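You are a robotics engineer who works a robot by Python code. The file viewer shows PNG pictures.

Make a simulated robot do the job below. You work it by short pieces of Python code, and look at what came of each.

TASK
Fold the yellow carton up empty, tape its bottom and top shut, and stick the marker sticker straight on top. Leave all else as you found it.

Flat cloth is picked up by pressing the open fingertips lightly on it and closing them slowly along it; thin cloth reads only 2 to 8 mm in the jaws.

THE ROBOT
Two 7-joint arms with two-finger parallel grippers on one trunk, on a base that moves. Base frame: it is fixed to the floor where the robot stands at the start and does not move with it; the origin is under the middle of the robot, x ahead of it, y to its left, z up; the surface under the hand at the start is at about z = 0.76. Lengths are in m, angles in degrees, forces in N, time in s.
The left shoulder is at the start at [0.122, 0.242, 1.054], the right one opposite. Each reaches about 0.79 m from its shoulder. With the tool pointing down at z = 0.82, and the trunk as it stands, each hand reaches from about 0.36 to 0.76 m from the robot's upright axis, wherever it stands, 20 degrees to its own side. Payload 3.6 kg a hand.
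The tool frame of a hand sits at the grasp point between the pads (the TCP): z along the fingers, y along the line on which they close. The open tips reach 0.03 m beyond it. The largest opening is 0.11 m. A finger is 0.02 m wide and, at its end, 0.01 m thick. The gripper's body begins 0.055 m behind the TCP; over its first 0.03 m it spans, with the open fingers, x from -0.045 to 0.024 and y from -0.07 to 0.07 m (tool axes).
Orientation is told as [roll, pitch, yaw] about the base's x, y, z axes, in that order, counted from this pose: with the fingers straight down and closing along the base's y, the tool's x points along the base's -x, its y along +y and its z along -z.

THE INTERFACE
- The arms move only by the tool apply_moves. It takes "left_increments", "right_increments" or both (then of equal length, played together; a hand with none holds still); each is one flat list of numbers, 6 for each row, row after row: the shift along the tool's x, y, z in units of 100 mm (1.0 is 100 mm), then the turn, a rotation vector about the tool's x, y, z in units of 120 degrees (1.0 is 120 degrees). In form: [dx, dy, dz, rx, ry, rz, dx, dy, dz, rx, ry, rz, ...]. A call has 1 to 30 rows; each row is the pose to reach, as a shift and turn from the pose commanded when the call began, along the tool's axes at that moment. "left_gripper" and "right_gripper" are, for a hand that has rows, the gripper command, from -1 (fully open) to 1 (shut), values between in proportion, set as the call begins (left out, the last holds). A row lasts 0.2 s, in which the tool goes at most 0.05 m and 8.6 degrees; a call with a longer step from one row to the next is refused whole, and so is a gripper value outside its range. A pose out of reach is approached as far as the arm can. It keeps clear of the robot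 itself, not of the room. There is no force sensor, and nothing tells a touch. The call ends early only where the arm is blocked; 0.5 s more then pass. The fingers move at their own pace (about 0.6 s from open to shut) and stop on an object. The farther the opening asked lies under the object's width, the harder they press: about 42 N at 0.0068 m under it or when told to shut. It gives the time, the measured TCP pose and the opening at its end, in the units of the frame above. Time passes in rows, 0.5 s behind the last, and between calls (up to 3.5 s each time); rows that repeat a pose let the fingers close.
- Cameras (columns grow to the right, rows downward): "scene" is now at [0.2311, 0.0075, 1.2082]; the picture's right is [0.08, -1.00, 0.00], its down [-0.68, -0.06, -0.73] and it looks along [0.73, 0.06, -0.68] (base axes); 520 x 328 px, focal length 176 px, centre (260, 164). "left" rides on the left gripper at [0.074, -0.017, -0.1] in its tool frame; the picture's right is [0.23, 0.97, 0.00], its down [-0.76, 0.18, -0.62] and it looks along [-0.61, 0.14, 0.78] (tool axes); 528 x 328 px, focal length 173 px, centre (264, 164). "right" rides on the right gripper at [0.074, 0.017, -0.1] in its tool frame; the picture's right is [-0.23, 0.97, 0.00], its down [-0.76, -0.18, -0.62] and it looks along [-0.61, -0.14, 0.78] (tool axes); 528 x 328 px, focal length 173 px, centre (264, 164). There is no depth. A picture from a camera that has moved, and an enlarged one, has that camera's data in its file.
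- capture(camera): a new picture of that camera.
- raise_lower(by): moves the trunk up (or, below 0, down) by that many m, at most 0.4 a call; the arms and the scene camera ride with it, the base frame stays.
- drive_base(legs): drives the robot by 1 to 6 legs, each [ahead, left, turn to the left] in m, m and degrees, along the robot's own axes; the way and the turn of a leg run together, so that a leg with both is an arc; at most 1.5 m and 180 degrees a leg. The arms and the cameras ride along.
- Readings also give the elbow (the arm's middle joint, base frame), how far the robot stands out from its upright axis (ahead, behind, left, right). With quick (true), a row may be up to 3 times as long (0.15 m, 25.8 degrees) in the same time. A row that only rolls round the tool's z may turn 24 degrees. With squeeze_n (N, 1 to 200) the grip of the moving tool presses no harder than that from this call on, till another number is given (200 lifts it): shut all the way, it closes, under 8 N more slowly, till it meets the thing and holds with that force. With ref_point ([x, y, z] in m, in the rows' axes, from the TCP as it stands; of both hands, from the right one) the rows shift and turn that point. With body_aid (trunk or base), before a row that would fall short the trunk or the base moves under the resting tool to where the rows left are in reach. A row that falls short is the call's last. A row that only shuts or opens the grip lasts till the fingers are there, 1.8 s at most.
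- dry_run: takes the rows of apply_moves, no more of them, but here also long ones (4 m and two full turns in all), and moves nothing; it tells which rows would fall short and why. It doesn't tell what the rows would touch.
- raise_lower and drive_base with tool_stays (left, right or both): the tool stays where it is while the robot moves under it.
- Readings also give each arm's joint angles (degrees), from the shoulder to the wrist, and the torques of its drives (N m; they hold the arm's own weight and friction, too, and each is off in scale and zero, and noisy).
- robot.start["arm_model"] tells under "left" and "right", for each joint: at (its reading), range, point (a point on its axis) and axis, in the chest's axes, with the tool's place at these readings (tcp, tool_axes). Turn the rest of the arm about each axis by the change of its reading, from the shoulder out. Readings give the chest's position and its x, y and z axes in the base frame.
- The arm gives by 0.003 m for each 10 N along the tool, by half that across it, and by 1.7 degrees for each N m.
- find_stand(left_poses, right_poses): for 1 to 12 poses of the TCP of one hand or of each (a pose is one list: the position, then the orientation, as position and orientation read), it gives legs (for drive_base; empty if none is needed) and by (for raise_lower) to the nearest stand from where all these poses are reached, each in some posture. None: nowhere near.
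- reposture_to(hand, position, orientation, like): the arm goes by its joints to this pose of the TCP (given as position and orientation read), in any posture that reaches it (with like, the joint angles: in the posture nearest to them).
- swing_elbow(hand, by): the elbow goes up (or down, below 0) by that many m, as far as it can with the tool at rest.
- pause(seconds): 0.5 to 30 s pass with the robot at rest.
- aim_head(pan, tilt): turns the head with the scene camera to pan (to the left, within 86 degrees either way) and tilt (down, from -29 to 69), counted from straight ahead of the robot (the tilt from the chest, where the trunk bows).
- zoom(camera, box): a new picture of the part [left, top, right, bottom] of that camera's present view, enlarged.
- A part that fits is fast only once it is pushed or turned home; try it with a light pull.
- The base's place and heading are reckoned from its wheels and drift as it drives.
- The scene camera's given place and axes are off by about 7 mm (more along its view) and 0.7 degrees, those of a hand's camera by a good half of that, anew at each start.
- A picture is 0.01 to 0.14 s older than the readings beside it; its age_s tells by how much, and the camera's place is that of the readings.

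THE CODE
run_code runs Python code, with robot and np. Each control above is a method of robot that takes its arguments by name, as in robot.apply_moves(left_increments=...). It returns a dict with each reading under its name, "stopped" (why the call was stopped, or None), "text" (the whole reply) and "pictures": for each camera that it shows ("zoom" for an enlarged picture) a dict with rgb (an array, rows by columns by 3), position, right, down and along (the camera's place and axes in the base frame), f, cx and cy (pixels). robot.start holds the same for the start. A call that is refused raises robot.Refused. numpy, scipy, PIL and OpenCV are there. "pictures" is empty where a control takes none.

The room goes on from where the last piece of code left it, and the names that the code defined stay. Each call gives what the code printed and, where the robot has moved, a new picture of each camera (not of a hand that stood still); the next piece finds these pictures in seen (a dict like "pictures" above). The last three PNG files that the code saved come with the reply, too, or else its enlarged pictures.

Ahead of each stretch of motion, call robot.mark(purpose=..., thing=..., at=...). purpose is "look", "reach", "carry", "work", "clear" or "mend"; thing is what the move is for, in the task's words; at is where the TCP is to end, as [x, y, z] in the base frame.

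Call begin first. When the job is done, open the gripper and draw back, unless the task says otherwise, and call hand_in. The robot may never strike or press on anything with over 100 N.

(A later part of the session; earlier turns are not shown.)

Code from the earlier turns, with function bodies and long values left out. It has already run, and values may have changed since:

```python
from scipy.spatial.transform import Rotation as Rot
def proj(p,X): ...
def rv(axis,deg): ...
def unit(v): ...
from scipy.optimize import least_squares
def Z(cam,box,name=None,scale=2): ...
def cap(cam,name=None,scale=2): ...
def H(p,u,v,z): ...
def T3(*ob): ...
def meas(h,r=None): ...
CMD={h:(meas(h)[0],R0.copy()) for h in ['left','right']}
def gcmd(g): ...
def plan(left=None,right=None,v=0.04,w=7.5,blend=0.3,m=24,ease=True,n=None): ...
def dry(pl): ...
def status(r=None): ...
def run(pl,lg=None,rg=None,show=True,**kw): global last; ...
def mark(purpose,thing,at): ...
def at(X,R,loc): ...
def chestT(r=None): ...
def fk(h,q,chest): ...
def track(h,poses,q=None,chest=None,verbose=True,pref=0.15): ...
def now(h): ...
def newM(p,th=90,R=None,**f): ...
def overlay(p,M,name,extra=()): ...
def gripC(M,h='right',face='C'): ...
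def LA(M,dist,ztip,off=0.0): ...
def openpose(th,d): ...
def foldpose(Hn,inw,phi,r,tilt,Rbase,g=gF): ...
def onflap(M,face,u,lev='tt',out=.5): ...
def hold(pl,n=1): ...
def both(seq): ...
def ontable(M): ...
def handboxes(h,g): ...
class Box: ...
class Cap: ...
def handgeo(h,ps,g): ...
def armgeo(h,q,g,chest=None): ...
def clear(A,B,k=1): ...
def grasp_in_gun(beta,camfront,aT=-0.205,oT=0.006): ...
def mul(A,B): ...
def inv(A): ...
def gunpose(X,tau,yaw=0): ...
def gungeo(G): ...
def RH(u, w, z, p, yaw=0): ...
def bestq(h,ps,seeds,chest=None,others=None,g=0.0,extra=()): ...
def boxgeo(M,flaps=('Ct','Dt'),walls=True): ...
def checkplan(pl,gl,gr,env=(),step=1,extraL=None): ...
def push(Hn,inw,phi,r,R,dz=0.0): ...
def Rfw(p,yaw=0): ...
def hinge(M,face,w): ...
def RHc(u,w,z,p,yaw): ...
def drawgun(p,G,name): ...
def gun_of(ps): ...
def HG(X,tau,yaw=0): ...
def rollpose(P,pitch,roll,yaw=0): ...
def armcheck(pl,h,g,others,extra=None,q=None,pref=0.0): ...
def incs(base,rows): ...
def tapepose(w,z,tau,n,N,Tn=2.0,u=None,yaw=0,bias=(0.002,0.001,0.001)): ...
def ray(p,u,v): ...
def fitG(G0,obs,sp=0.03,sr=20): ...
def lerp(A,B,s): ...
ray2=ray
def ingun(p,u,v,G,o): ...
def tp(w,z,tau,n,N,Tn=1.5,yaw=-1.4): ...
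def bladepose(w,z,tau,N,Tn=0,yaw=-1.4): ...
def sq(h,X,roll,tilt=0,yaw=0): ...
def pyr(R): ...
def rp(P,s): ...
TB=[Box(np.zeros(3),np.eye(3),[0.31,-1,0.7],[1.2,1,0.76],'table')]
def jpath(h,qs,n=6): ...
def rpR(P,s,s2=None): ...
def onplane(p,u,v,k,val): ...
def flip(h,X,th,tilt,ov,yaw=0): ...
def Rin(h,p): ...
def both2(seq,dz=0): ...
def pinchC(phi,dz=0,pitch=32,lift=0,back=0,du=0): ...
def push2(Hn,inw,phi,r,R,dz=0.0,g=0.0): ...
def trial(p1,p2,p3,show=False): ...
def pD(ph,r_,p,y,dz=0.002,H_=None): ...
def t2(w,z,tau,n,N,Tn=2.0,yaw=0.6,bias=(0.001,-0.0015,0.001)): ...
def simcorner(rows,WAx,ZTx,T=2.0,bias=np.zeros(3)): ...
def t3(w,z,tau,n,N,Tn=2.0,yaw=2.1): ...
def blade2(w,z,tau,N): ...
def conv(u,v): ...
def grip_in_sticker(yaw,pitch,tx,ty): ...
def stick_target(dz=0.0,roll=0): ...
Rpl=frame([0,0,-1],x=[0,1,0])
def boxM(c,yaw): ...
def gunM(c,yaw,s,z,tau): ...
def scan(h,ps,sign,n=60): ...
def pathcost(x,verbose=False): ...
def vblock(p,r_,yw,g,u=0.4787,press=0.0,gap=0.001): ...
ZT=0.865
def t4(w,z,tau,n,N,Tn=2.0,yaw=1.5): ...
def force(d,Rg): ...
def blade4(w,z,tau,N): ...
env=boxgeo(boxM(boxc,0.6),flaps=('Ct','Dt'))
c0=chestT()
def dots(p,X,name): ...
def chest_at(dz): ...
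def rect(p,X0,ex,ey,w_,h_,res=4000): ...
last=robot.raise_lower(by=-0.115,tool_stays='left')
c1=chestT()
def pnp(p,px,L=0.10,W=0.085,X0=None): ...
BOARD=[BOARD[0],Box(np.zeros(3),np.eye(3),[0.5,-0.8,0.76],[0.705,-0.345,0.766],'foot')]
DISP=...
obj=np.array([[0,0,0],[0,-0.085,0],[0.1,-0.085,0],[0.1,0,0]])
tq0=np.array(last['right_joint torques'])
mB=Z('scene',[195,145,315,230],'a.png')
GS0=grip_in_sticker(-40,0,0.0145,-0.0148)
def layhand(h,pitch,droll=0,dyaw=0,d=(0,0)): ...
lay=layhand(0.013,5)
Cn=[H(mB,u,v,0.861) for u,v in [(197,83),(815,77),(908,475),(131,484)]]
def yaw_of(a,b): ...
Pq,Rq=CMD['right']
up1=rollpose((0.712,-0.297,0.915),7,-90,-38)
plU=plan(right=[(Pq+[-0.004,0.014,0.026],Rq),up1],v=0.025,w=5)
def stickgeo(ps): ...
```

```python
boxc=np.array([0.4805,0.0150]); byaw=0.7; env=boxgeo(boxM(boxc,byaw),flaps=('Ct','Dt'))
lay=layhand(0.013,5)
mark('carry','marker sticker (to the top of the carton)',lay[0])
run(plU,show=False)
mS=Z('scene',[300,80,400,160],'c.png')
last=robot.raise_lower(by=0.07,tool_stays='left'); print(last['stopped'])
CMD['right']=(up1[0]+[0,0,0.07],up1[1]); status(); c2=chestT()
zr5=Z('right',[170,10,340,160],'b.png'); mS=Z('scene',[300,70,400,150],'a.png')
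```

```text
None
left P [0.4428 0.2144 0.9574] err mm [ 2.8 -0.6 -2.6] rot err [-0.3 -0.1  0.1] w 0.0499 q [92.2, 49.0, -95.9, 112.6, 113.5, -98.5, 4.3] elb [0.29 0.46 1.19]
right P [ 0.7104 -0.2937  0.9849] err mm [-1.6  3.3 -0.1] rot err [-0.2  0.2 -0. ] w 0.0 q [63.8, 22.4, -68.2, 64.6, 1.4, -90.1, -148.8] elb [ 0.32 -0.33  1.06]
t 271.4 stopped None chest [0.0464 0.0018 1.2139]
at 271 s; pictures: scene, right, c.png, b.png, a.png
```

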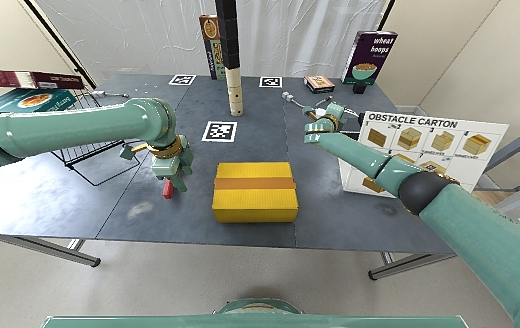

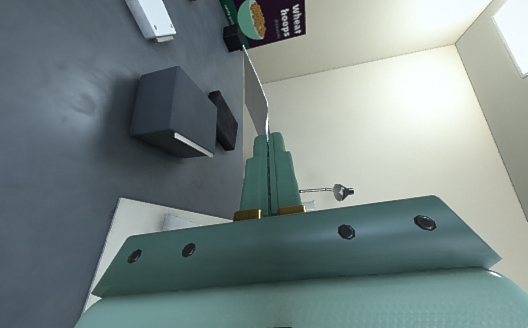

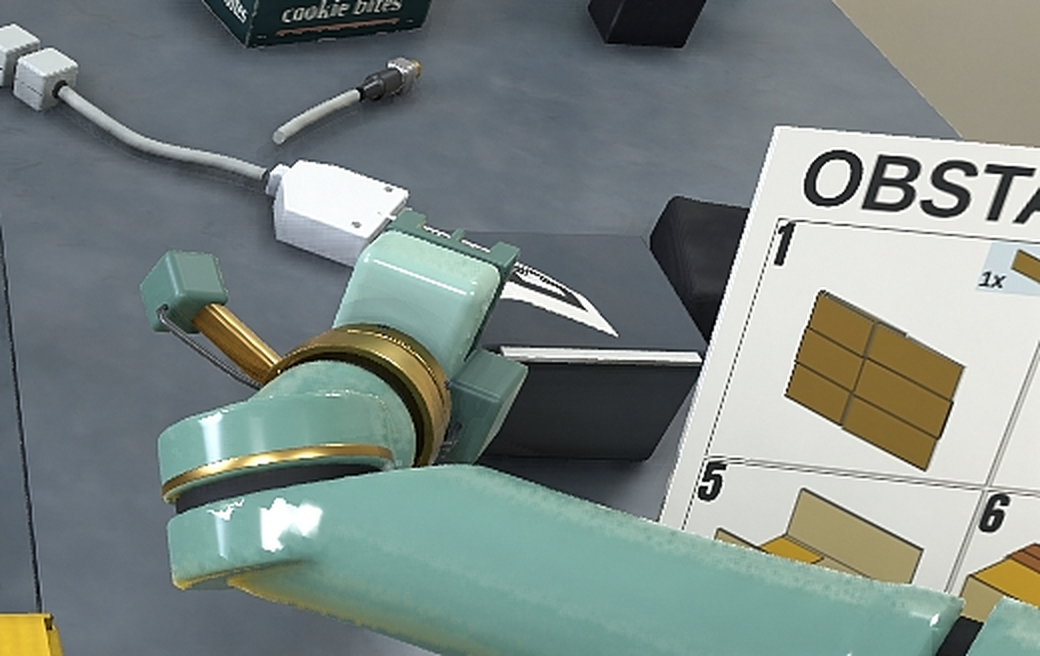

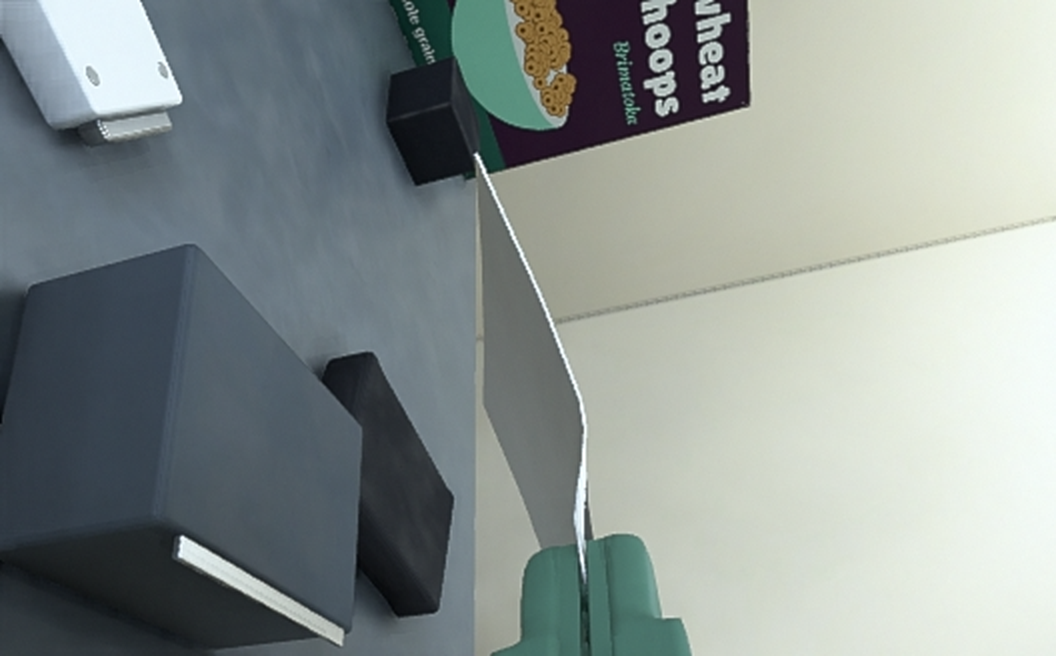

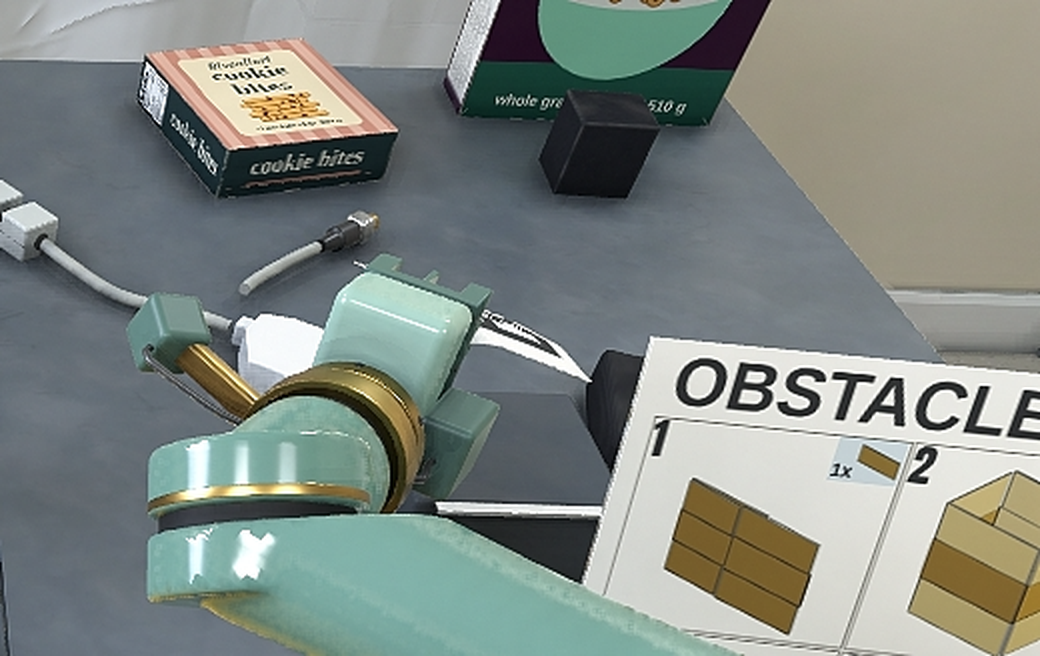

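```python
Pm,Rm=meas('right'); tip=Pm+0.03*Rm[:,2]
for nm,px,L in (('FL',(476,153),0.083),('FR',(484,402),0.105)):
    c_,d_=ray2(zr5,*px); d_=unit(d_); b_=d_@(c_-tip); t_=-b_+np.sqrt(b_*b_-((c_-tip)@(c_-tip)-L*L)); X=c_+t_*d_; print(nm,X-tip)
hov=layhand(0.095,3,d=(0.004,0.005))
b0=pyr(CMD['right'][1]); b1=pyr(hov[1])
wp=[rpR((0.66,-0.245,0.995),0.14),rpR((0.56,-0.165,1.0),0.45),rpR((0.45,-0.085,0.99),0.8),hov]
plH=plan(right=wp,v=0.035,w=7)
armcheck(plH,'right',0.0,{'box':env,'board':BOARD[:1],'left':armgeo('left',last['left_joint angles'],0.05)},extra=stickgeo); dry(plH)
```

```text
FL [ 0.0778  0.0256 -0.0135]
FR [ 0.0804 -0.0535 -0.0413]
3 [  57   36  -73  100   -1  -90 -152] e 0.000 elb [ 0.28 -0.4   1.05] wr [ 0.44 -0.17  1.02]
7 [  56   47  -85  122  -14  -74 -155] e 0.000 elb [ 0.24 -0.45  1.06] wr [ 0.34 -0.18  1.01]
11 [  57   51  -96  128  -38  -51 -153] e 0.000 elb [ 0.23 -0.46  1.07] wr [ 0.28 -0.19  0.99]
13 [  56   50 -100  127  -50  -42 -150] e 0.000 elb [ 0.23 -0.46  1.06] wr [ 0.27 -0.19  0.97]
{'box': ((0.039, 'r.body', 'Dt'), 13), 'board': ((0.029, 'sticker', 'board'), 1), 'left': ((0.117, 'sticker', 'l.conn'), 13)}
DRY 14 every row is in reach
at 271 s; pictures: scene
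```

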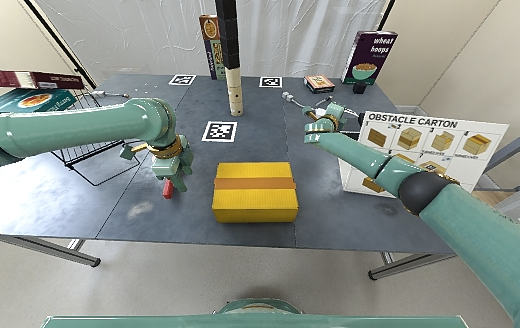

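```python
hov=layhand(0.08,3,d=(0.004,0.005)); b1=pyr(hov[1])
wp=[rpR((0.675,-0.235,0.992),0.14),rpR((0.565,-0.155,0.995),0.45),rpR((0.445,-0.08,0.985),0.82),hov]
plH=plan(right=wp,v=0.035,w=7)
armcheck(plH,'right',0.0,{'box':env,'board':BOARD[:1]},extra=stickgeo)
run(plH)
mS=Z('scene',[200,150,320,235],'a.png'); zr6=Z('right',[170,10,340,160],'b.png'); gL=cap('left','c.png')
```

```text
3 [  58   34  -74   97   -1  -89 -152] e 0.000 elb [ 0.28 -0.39  1.04] wr [ 0.45 -0.16  1.01]
7 [  57   45  -86  120  -14  -74 -154] e 0.000 elb [ 0.25 -0.44  1.06] wr [ 0.34 -0.17  1.01]
11 [  57   50  -97  127  -40  -51 -152] e 0.000 elb [ 0.23 -0.46  1.07] wr [ 0.28 -0.19  0.98]
13 [  55   49 -101  124  -54  -43 -146] e 0.000 elb [ 0.23 -0.46  1.06] wr [ 0.27 -0.19  0.96]
{'box': ((0.026, 'r.body', 'Dt'), 13), 'board': ((0.042, 'sticker', 'board'), 1)}
left P [0.4436 0.215  0.9566] err mm [ 3.6  0.  -3.4] rot err [-0.3 -0.1  0.1] w 0.0499 q [92.1, 48.9, -95.9, 112.5, 113.4, -98.5, 4.3] elb [0.29 0.46 1.19]
right P [ 0.3889 -0.0364  0.9472] err mm [-3.4  3.2  0.6] rot err [-0.2  0.3 -0.2] w 0.0 q [55.4, 48.0, -101.3, 125.2, -51.6, -44.0, -148.2] elb [ 0.24 -0.45  1.05]
t 274.6 stopped None chest [0.0464 0.0015 1.2144]
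at 275 s; pictures: scene, right, a.png, b.png, c.png
```

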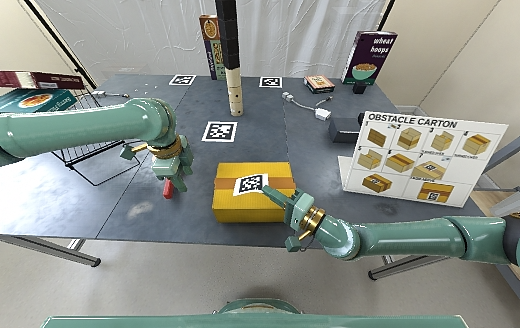

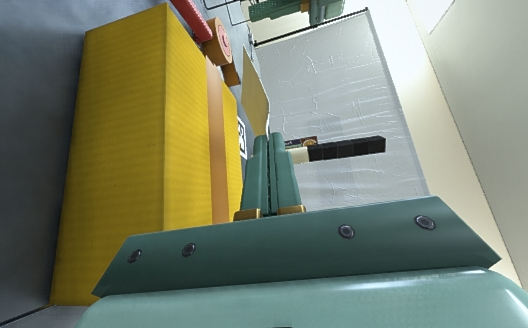

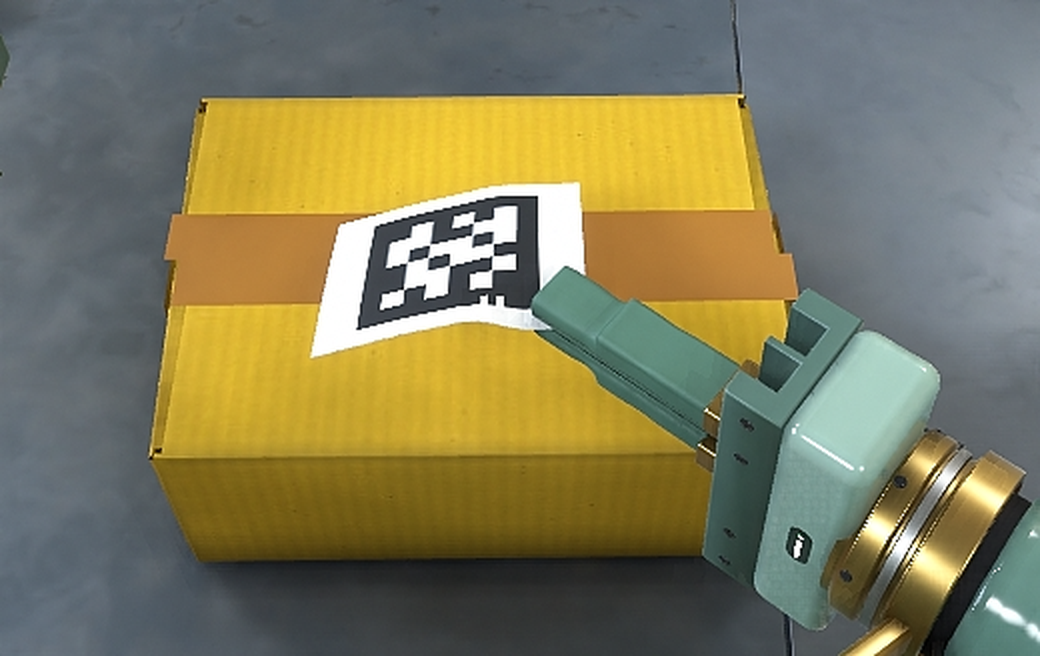

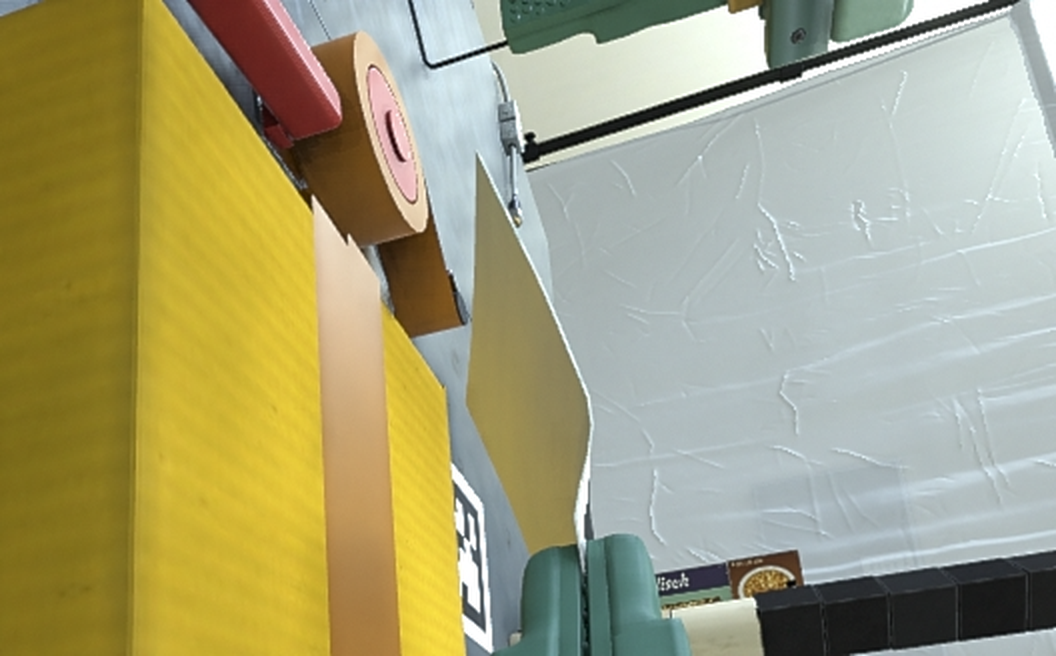

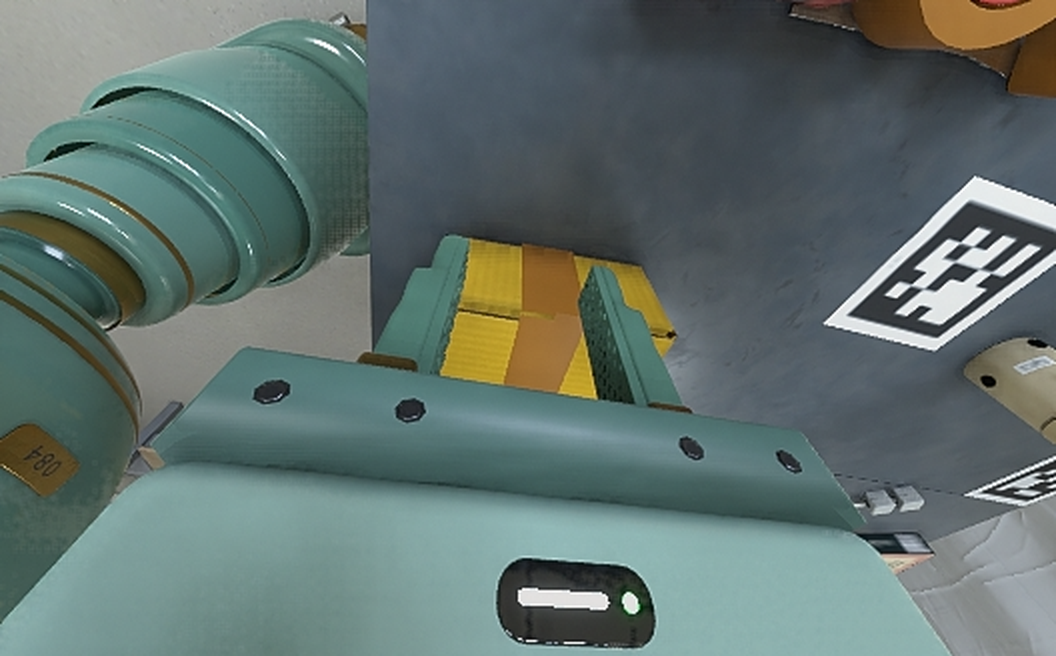

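```python
FLp,e1_=T3((mS,311,358),(zr6,477,152)); FRp,e2_=T3((mS,340,224),(zr6,467,403)); Kp,e3_=T3((mS,487,320),(zr6,592,412))
print('FL',FLp,e1_,'FR',FRp,e2_,'len',np.linalg.norm(FLp-FRp),'kink',Kp,e3_,np.linalg.norm(Kp-FLp))
Pm,Rm=meas('right'); tip=Pm+0.03*Rm[:,2]; print('tip',tip,pyr(Rm))
St=stick_target(); print('target corners',[np.round(St[0]+St[1]@o,4) for o in obj])
print('box',np.round([H(mS,u,v,0.861) for u,v in [(199,101),(747,96),(149,459)]],4))
for z_ in (0.905,0.915,0.925,0.935): X=H(mS,579,183,z_); print(z_,X,np.linalg.norm(X-FRp))
print('upper tip seen',proj(mS,tip+0.01*Rm[:,1]+0.01*Rm[:,0])*2,proj(mS,tip+0.01*Rm[:,1]-0.01*Rm[:,0])*2)
Sh=mul((Pm,Rm),inv(GS0)); print('rigid corners',[np.round(Sh[0]+Sh[1]@o,4) for o in obj])
zz=Z('scene',[228,168,278,200],'a.png')
```

```text
FL [0.3907 0.0724 0.9333] [0.0, 0.0] FR [0.4703 0.072  0.9028] [0.0003, 0.0003] len 0.08525611336895486 kink [0.3944 0.0116 0.9501] [0.0025, 0.0025] 0.06317792915211828
tip [ 0.4079 -0.0133  0.9454] [  3.4    -89.8998  50.4559]
target corners [array([ 0.3926, -0.0361,  0.866 ]), array([ 0.4776, -0.035 ,  0.866 ]), array([0.4764, 0.065 , 0.866 ]), array([0.3914, 0.0639, 0.866 ])]
box [[ 0.5726  0.1526  0.861 ]
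 [ 0.5759 -0.1124  0.861 ]
 [ 0.3869  0.1443  0.861 ]]
0.905 [ 0.4899 -0.0268  0.905 ] 0.10084126496833606
0.915 [ 0.4824 -0.0263  0.915 ] 0.09980219062306465
0.925 [ 0.4748 -0.0257  0.925 ] 0.10033152046426962
0.935 [ 0.4673 -0.0251  0.935 ] 0.10240493619422361
upper tip seen [533.1676 300.8144] [568.655  263.7438]
rigid corners [array([ 0.3933, -0.0279,  0.9466]), array([ 0.4782, -0.0273,  0.9433]), array([0.4773, 0.0726, 0.9389]), array([0.3924, 0.072 , 0.9422])]
at 275 s; pictures: a.png
```

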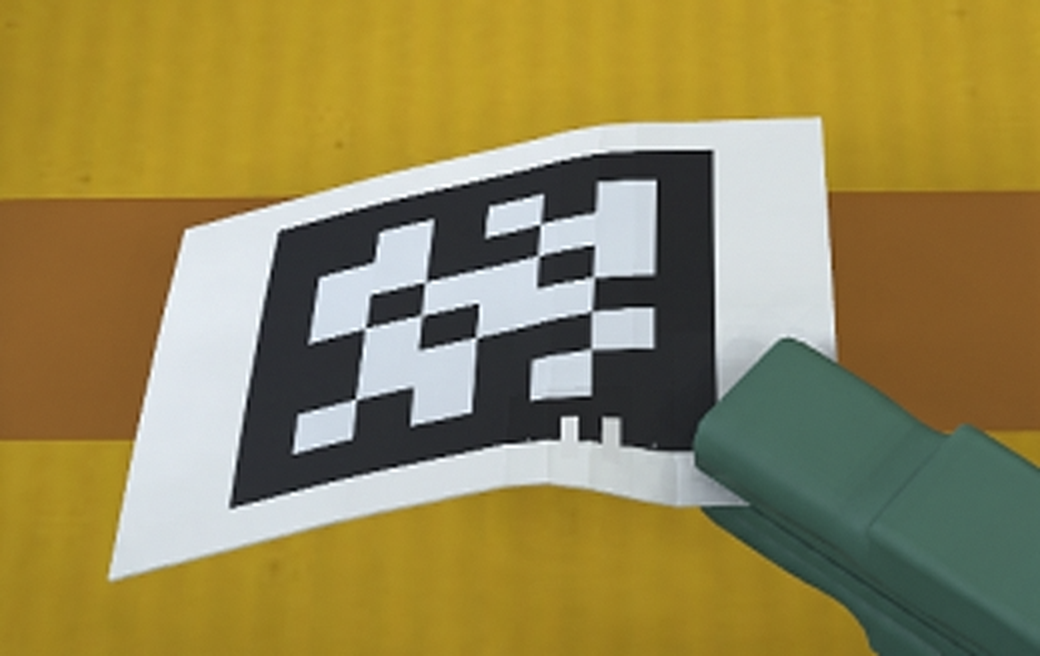

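```python
def cell(c,r_): return np.array([0.084-0.0085*c,-0.0765+0.0085*r_,0])
ob=[(zz,np.array([0.1,0,0]),(109,580)),(zz,np.array([0.1,-0.085,0]),(185,230)),(zz,cell(0,8),(230,508)),(zz,cell(0,0),(279,231)),(zz,cell(1,7),(293,454)),(zz,cell(4,7),(472,413)),(zz,cell(3,7),(413,425)),(zz,cell(2,1),(380,233)),(zz,cell(3,1),(433,220)),(zz,cell(4,1),(488,207)),(zz,cell(1,4),(309,345)),(zr6,np.array([0.1,0,0]),(477,152)),(zr6,np.array([0.1,-0.085,0]),(467,403))]
f=lambda x: np.concatenate([proj(p,x[:3]+Rot.from_rotvec(x[3:]).apply(o))*2-np.array(q) for p,o,q in ob])
s_=least_squares(f,np.r_[Sh[0],Rot.from_matrix(Sh[1]).as_rotvec()]); Rp=Rot.from_rotvec(s_.x[3:]).as_matrix(); print(np.round(s_.fun,1)); print(s_.x[:3],Rp.T)
for sq in ('ZYX','ZXY'): print(sq,Rot.from_matrix(Rp).as_euler(sq,degrees=True))
n_=Rp[:,2]; ax=np.cross(n_,[0,0,1]); Rf=rv(unit(ax),np.degrees(np.arcsin(np.linalg.norm(ax))))@Rp; print('swing-flattened yaw',np.degrees(np.arctan2(Rf[1,0],Rf[0,0])))
print('rigid',Rot.from_matrix(Sh[1]).as_euler('ZYX',degrees=True))
print('in tab frame',[Rot.from_matrix(Sh[1].T@Rp).as_euler(sq,degrees=True) for sq in ('ZYX','ZXY')],np.degrees(Rot.from_matrix(Sh[1].T@Rp).as_rotvec()))
```

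```text
[ 1.7 -1.9  1.  -2.4 -0.6  1.9 -1.2  0.8  1.1  2.4 -2.  -2.3 -1.9  1.  -0.9  1.6 -0.1  0.1 -1.  -1.3  1.5  3.2  3.   2.3  0.7  1.6]
[ 0.4017 -0.0232  0.9623] [[-0.107   0.9526 -0.2849]
 [-0.9314  0.0043  0.3641]
 [ 0.348   0.3043  0.8867]]
ZYX [96.4087 16.5549 22.3233]
ZXY [89.7357 21.3514 17.8143]
swing-flattened yaw 93.1202808870597
rigid [90.5031  2.5396  2.2636]
in tab frame [array([ 5.267 , 14.2477, 19.7307]), array([ 0.2226, 19.0998, 15.0969])] [18.96   14.9936  2.7355]
at 275 s; pictures: none, as the robot has not moved
```

```python
offH=Pm-CMD['right'][0]; y0=pyr(CMD['right'][1])[2]+0.4
def tippose(du,dw,h,pitch):
    R=rollpose((0,0,0),pitch,-90,y0)[1]; P,R=at([tip[0]+du,tip[1]+dw,ZT+h],R,[0,0,0.03]); return (P-offH,R)
lay=tippose(-0.001,-0.0075,0.0175,6)
plY=plan(right=[tippose(0.0055,-0.007,0.05,3),tippose(0.0045,-0.007,0.040,3.5),tippose(0.001,-0.0073,0.028,5),lay],v=0.011,blend=0.2)
armcheck(plY,'right',0.0,{'box':env}); dry(plY)
mark('work','marker sticker (lay it on the near flap)',lay[0])
run(plY)
mS=Z('scene',[200,150,320,235],'a.png'); zr6=Z('right',[170,10,340,160],'b.png'); zz=Z('scene',[228,178,278,212],'c.png')
dots(zz,[(St[0]+St[1]@o,0.0008) for o in obj],'c.png')
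```

```text
3 [  52   47 -101  117  -65  -41 -137] e 0.000 elb [ 0.23 -0.45  1.05] wr [ 0.28 -0.19  0.92]
6 [  51   46 -102  115  -65  -41 -137] e 0.000 elb [ 0.23 -0.45  1.04] wr [ 0.27 -0.19  0.9 ]
{'box': ((0.003, 'r.F-1', 'Dt'), 6)}
DRY 7 every row is in reach
left P [0.4437 0.2152 0.9566] err mm [ 3.7  0.2 -3.4] rot err [-0.3 -0.1  0.1] w 0.0499 q [92.1, 48.9, -95.9, 112.5, 113.4, -98.5, 4.3] elb [0.29 0.46 1.19]
right P [ 0.3894 -0.0456  0.8854] err mm [-2.2  1.6  0.4] rot err [-0.1  0.2 -0. ] w 0.0 q [50.7, 46.3, -102.0, 115.2, -63.8, -41.1, -138.9] elb [ 0.23 -0.45  1.04]
t 276.3 stopped None chest [0.0465 0.0017 1.2144]
at 276 s; pictures: scene, right, a.png, b.png, c.png
```

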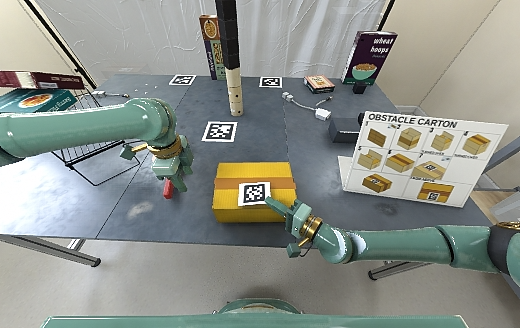

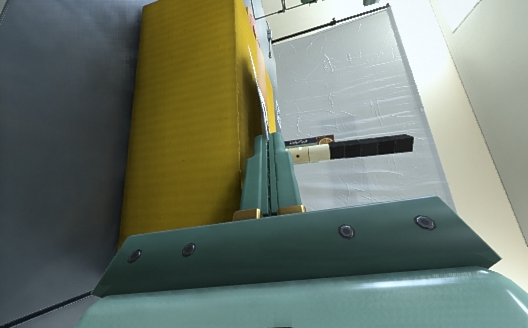

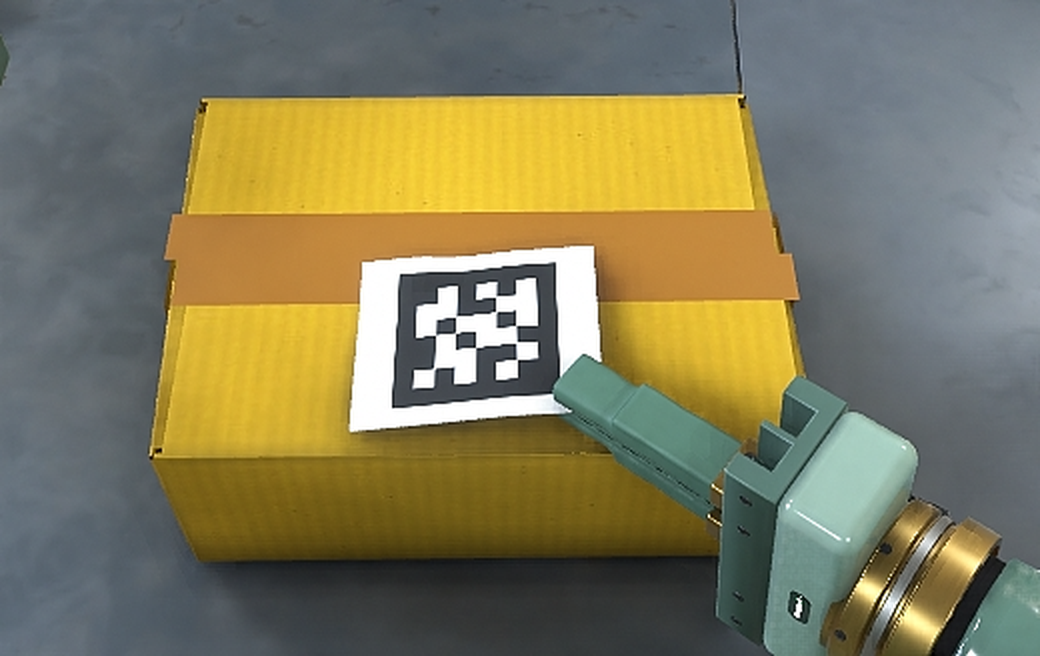

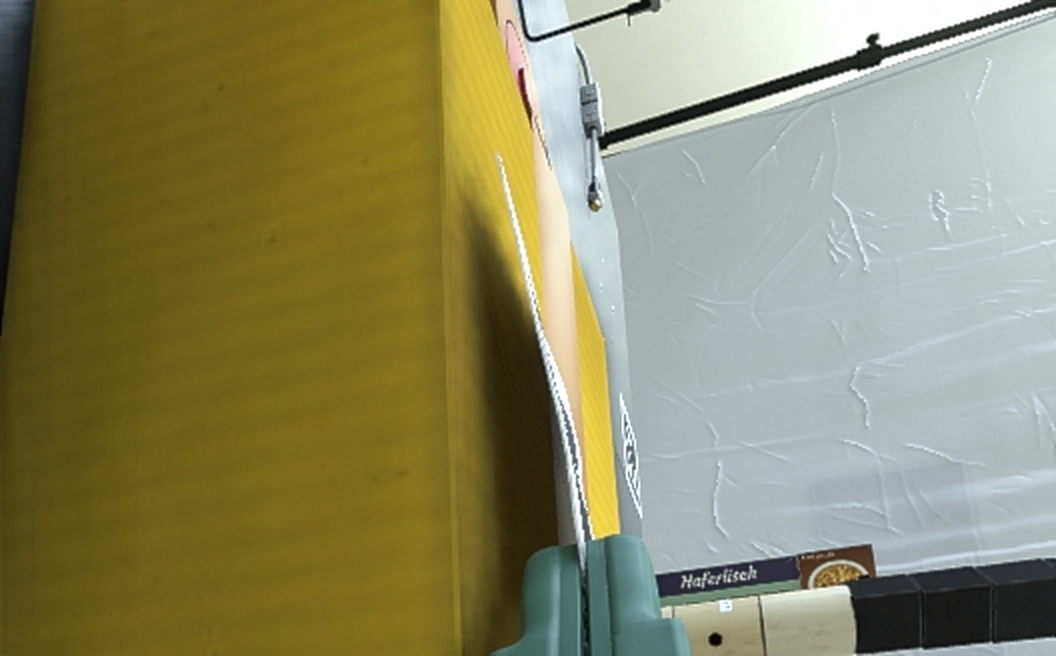

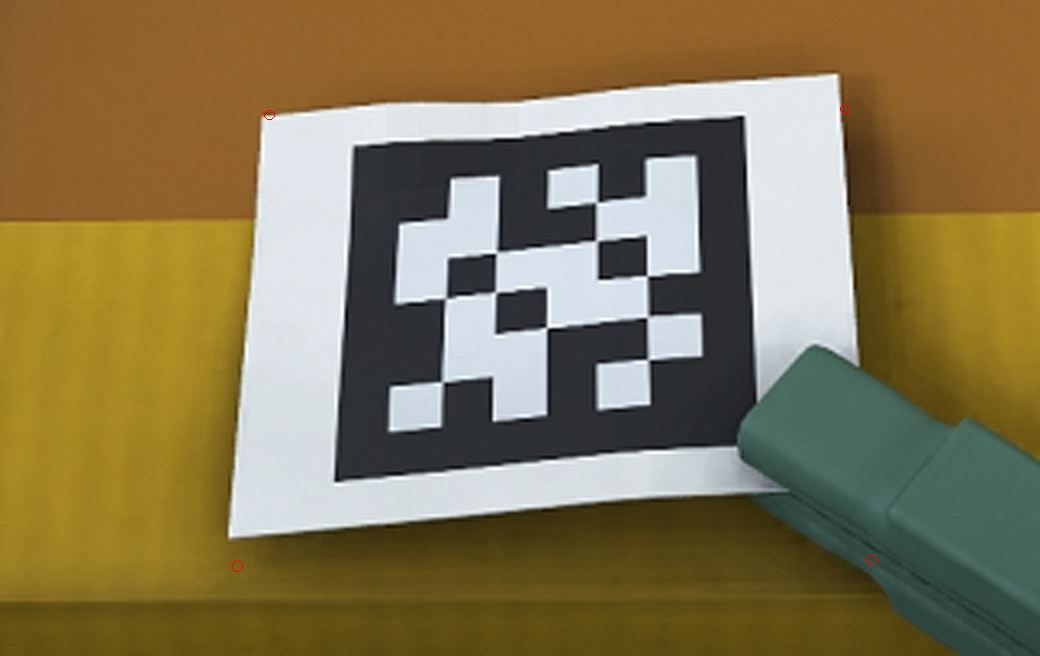

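```python
FLp,e1_=T3((zz,230,538),(zr6,500,155)); FRp=H(zz,262,115,0.866); print(FLp,e1_,FRp,np.linalg.norm(FLp-FRp),np.degrees(np.arctan2(FRp[1]-FLp[1],FRp[0]-FLp[0])))
print('near edge of carton',H(zz,0,602,0.862),H(zz,850,596,0.862),'tape edge',H(zz,0,222,0.865),H(zz,1039,211,0.865))
offL=np.array([0.003,0.0,-0.003])
def LP(u,w,z,psi=0): P,R=at([u,w,z],rv([0,0,1],psi)@Rpl,[0,0,0.03]); return (P-offL,R)
us=0.4340
pr1=LP(us,0.048,ZT-0.005)
plL=plan(left=[LP(0.437,0.12,0.925),LP(us,0.056,0.905),LP(us,0.048,0.878)],v=0.04)
sv=dict(CMD); CMD['left']=plL['left'][-1]; pl2=plan(left=[pr1],v=0.009); CMD.update(sv)
plL={'left':plL['left']+pl2['left']}
armcheck(plL,'left',0.05,{'box':env,'right':armgeo('right',last['right_joint angles'],0)}); dry(plL)
```

```text
[0.394  0.0648 0.8708] [0.0001, 0.0001] [0.4764 0.0663 0.866 ] 0.08260039069364701 1.0236824668662585
near edge of carton [0.3874 0.1014 0.862 ] [ 0.3883 -0.0327  0.862 ] tape edge [0.4553 0.1093 0.865 ] [ 0.4575 -0.0675  0.865 ]
3 [ 92  27 -98 106 113 -98  20] e 0.000 elb [0.36 0.36 1.18] wr [0.43 0.08 1.14]
7 [ 87  20 -99 100 106 -95  20] e 0.000 elb [0.36 0.32 1.15] wr [0.43 0.05 1.09]
9 [  86   20 -100   99  105  -94   20] e 0.000 elb [0.36 0.32 1.15] wr [0.43 0.05 1.08]
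{'box': ((-0.001, 'l.f-1', 'Dt'), 9), 'right': ((0.052, 'l.F-1', 'r.f1'), 7)}
DRY 10 every row is in reach
at 276 s; pictures: scene
```

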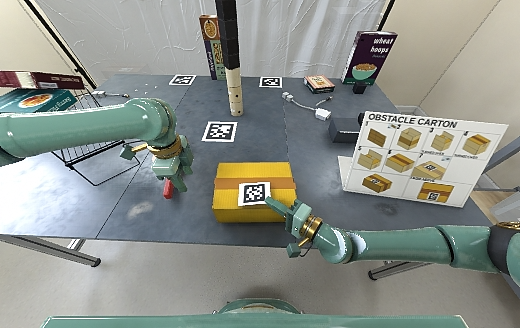

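```python
mark('work','marker sticker (press its left end down)',pr1[0])
run(plL)
zz=Z('scene',[220,168,285,212],'a.png'); zr6=Z('right',[170,10,340,160],'b.png'); gL=cap('left','c.png'); print(last['left_joint torques'])
```

```text
left P [0.4326 0.0459 0.8939] err mm [ 1.6 -2.1  0.9] rot err [-0.3  0.  -0. ] w 0.0499 q [85.8, 19.6, -99.5, 98.8, 105.3, -93.6, 19.2] elb [0.36 0.32 1.15]
right P [ 0.3907 -0.0444  0.8862] err mm [-0.9  2.8  1.2] rot err [-0.1  0.2 -0. ] w 0.0 q [50.7, 46.2, -102.0, 115.2, -63.6, -41.1, -139.0] elb [ 0.22 -0.45  1.04]
t 278.6 stopped None chest [0.047  0.0009 1.2145]
[13.56, 0.85, 5.31, 0.29, -0.16, -0.27, 0.01]
at 279 s; pictures: scene, left, a.png, b.png, c.png
```

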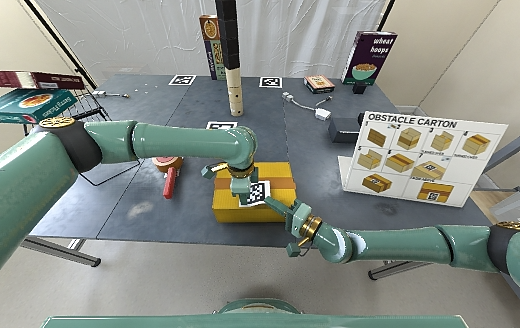

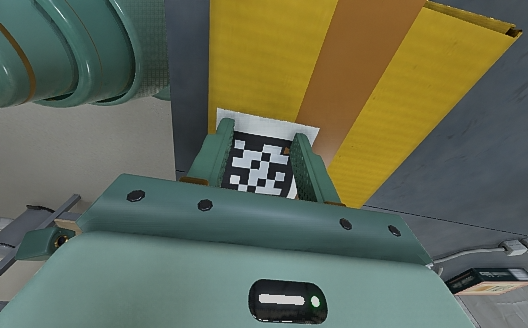

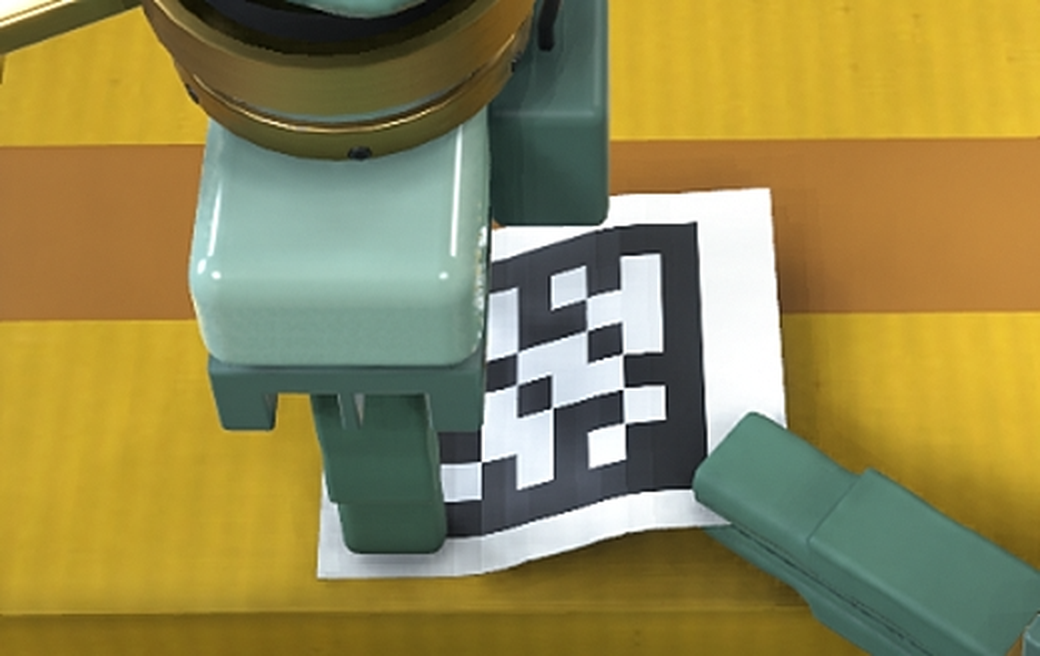

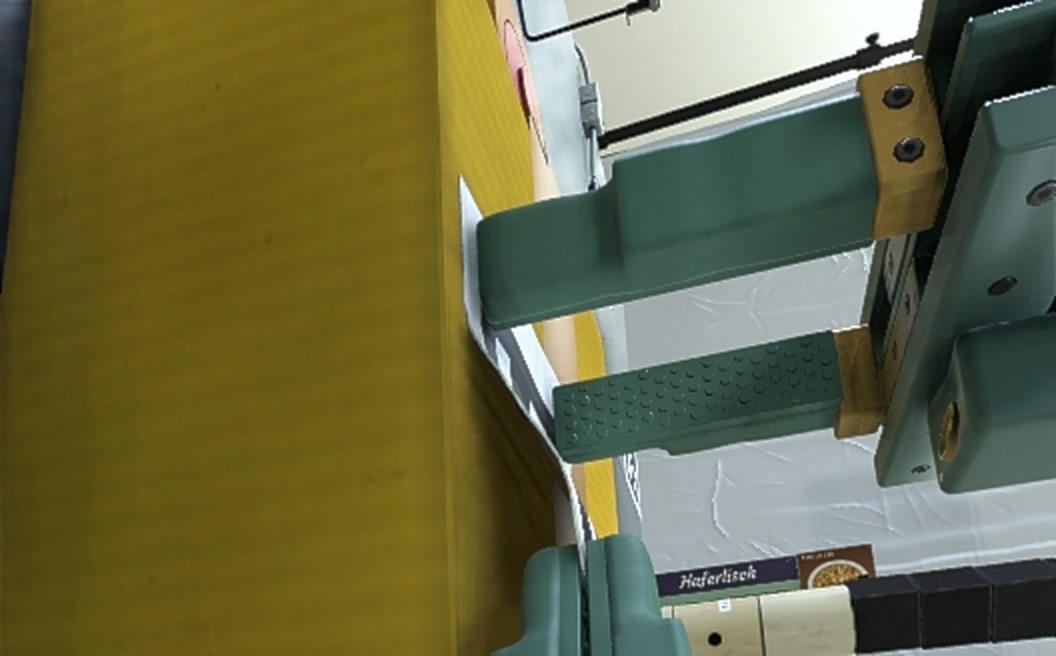

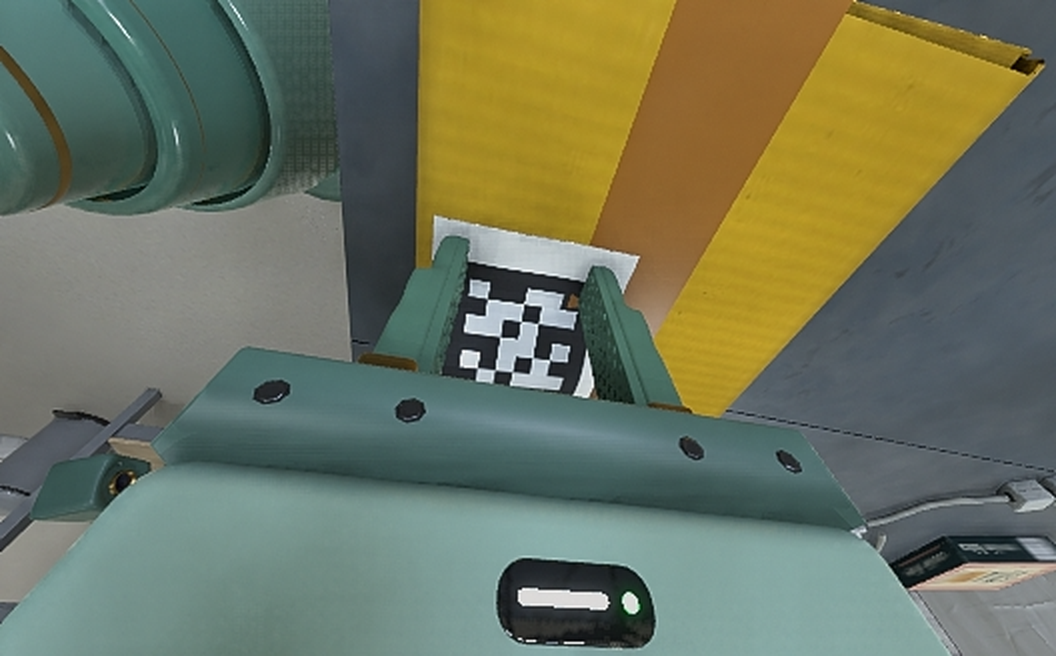

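```python
Pq,Rq=CMD['right']; zt_=unit(Rq[:,2]*[1,1,0])
r1=(Pq+[0,0,0.003],Rq); r2=(Pq-0.042*zt_+[0,0,0.004],Rq)
pl=plan(right=[r1,r2],v=0.016,blend=0.05)
pl={'right':[r1,r1]+plan(right=[r1,r2],v=0.016,blend=0.05)['right'][1:]}
print(np.round([p[0]-Pq for p in pl['right']],4))
mark('clear','marker sticker',r2[0])
run(pl,rg=gcmd(0.008))
zz=Z('scene',[220,168,285,212],'a.png'); zr6=Z('right',[170,10,340,160],'b.png')
```

```text
[[ 0.      0.      0.003 ]
 [ 0.      0.      0.003 ]
 [-0.0128 -0.0158  0.0035]
 [-0.0221 -0.0274  0.0038]
 [-0.0264 -0.0327  0.004 ]]
left P [0.4326 0.0459 0.8938] err mm [ 1.6 -2.1  0.8] rot err [-0.3  0.  -0. ] w 0.05 q [85.8, 19.7, -99.5, 98.9, 105.3, -93.6, 19.2] elb [0.36 0.32 1.15]
right P [ 0.3624 -0.078   0.89  ] err mm [-2.8  1.9  1. ] rot err [-0.1  0.2 -0. ] w 0.0077 q [48.7, 53.4, -103.3, 120.2, -69.9, -42.0, -135.4] elb [ 0.2  -0.47  1.05]
t 280.1 stopped None chest [0.0471 0.0006 1.2143]
at 280 s; pictures: scene, right, a.png, b.png
```

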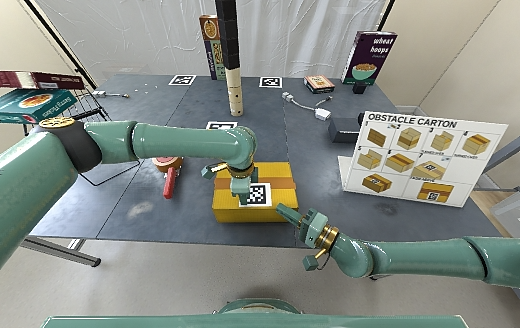

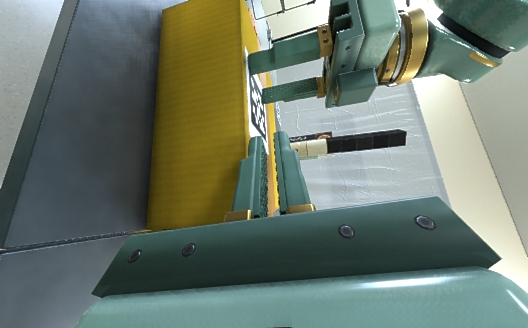

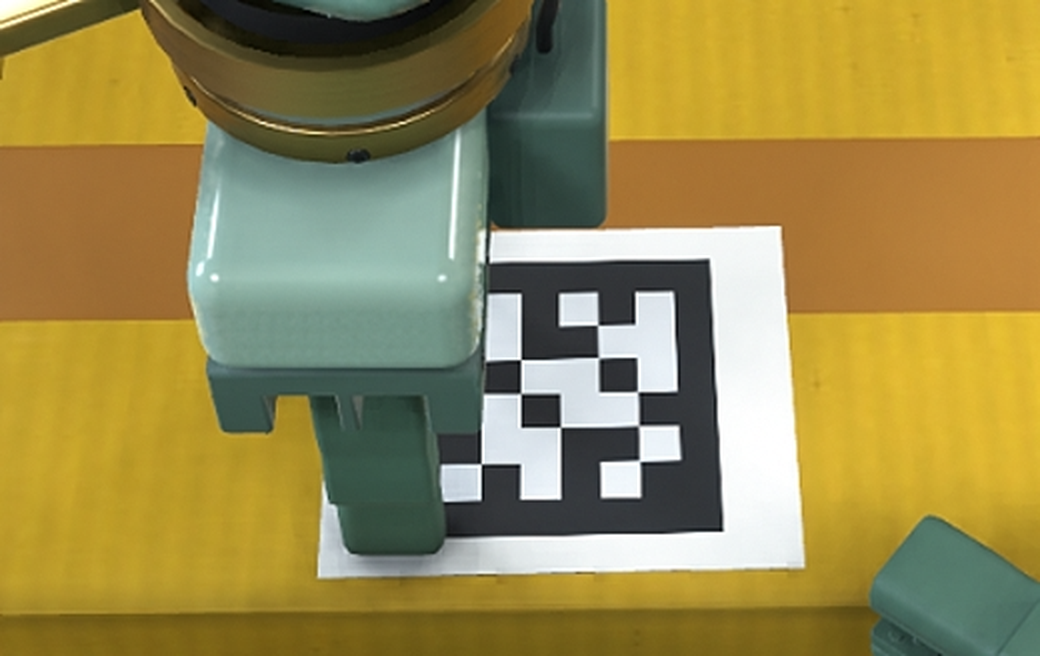

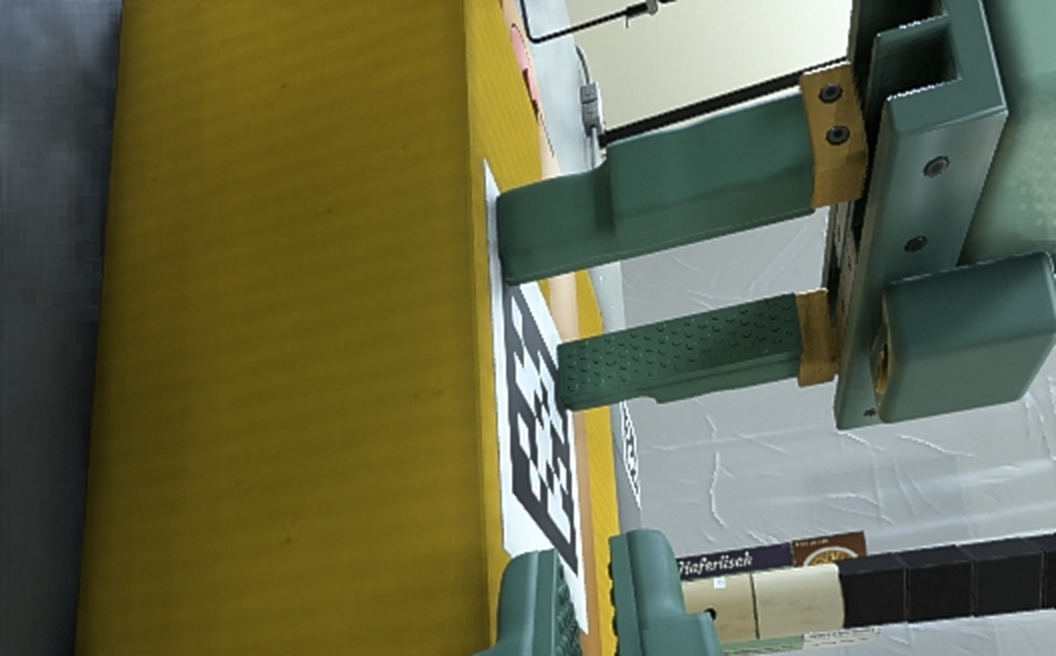

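```python
def RS(u,w,z,p,yw):
    R=rollpose((0,0,0),p,-90,yw)[1]; P,R=at([u,w,z],R,[0,-0.01,0.03]); return (P-np.array([-0.003,0.002,0.001]),R)
hold2=RS(0.428,-0.092,ZT-0.0075,30,38)
plB=plan(right=[RS(0.392,-0.075,0.892,15,47),RS(0.42,-0.09,0.888,27,40),RS(0.428,-0.092,0.872,30,38),hold2],v=0.025,w=6,blend=0.3)
qB_=armcheck(plB,'right',0.0,{'box':env,'left':armgeo('left',last['left_joint angles'],0.05)}); dry(plB)
wpW=LP(us+0.002,-0.0235,ZT-0.0045)
plW=plan(left=[wpW],v=0.012)
armcheck(plW,'left',0.05,{'right':armgeo('right',qB_,0)})
print([np.round(H(zz,u,v,0.865),4) for u,v in [(318,578),(805,568),(780,226)]])
```

```text
3 [  61   56 -105  130  -21  -46 -166] e 0.000 elb [ 0.22 -0.49  1.09] wr [ 0.27 -0.22  0.98]
6 [  64   52 -107  126   -7  -51 -170] e 0.000 elb [ 0.24 -0.47  1.09] wr [ 0.28 -0.21  0.98]
{'box': ((-0.004, 'r.f-1', 'Dt'), 6), 'left': ((0.084, 'r.f1', 'l.conn'), 1)}
DRY 7 every row is in reach
3 [  86   12 -100   93  106  -94   21] e 0.000 elb [0.37 0.28 1.15] wr [0.43 0.01 1.08]
6 [ 85   7 -99  88 107 -95  22] e 0.000 elb [0.37 0.25 1.14] wr [ 0.43 -0.02  1.08]
{'right': ((0.038, 'l.conn', 'r.body'), 6)}
[array([0.3937, 0.0621, 0.865 ]), array([ 0.3959, -0.0378,  0.865 ]), array([ 0.4802, -0.0358,  0.865 ])]
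at 280 s; pictures: scene
```

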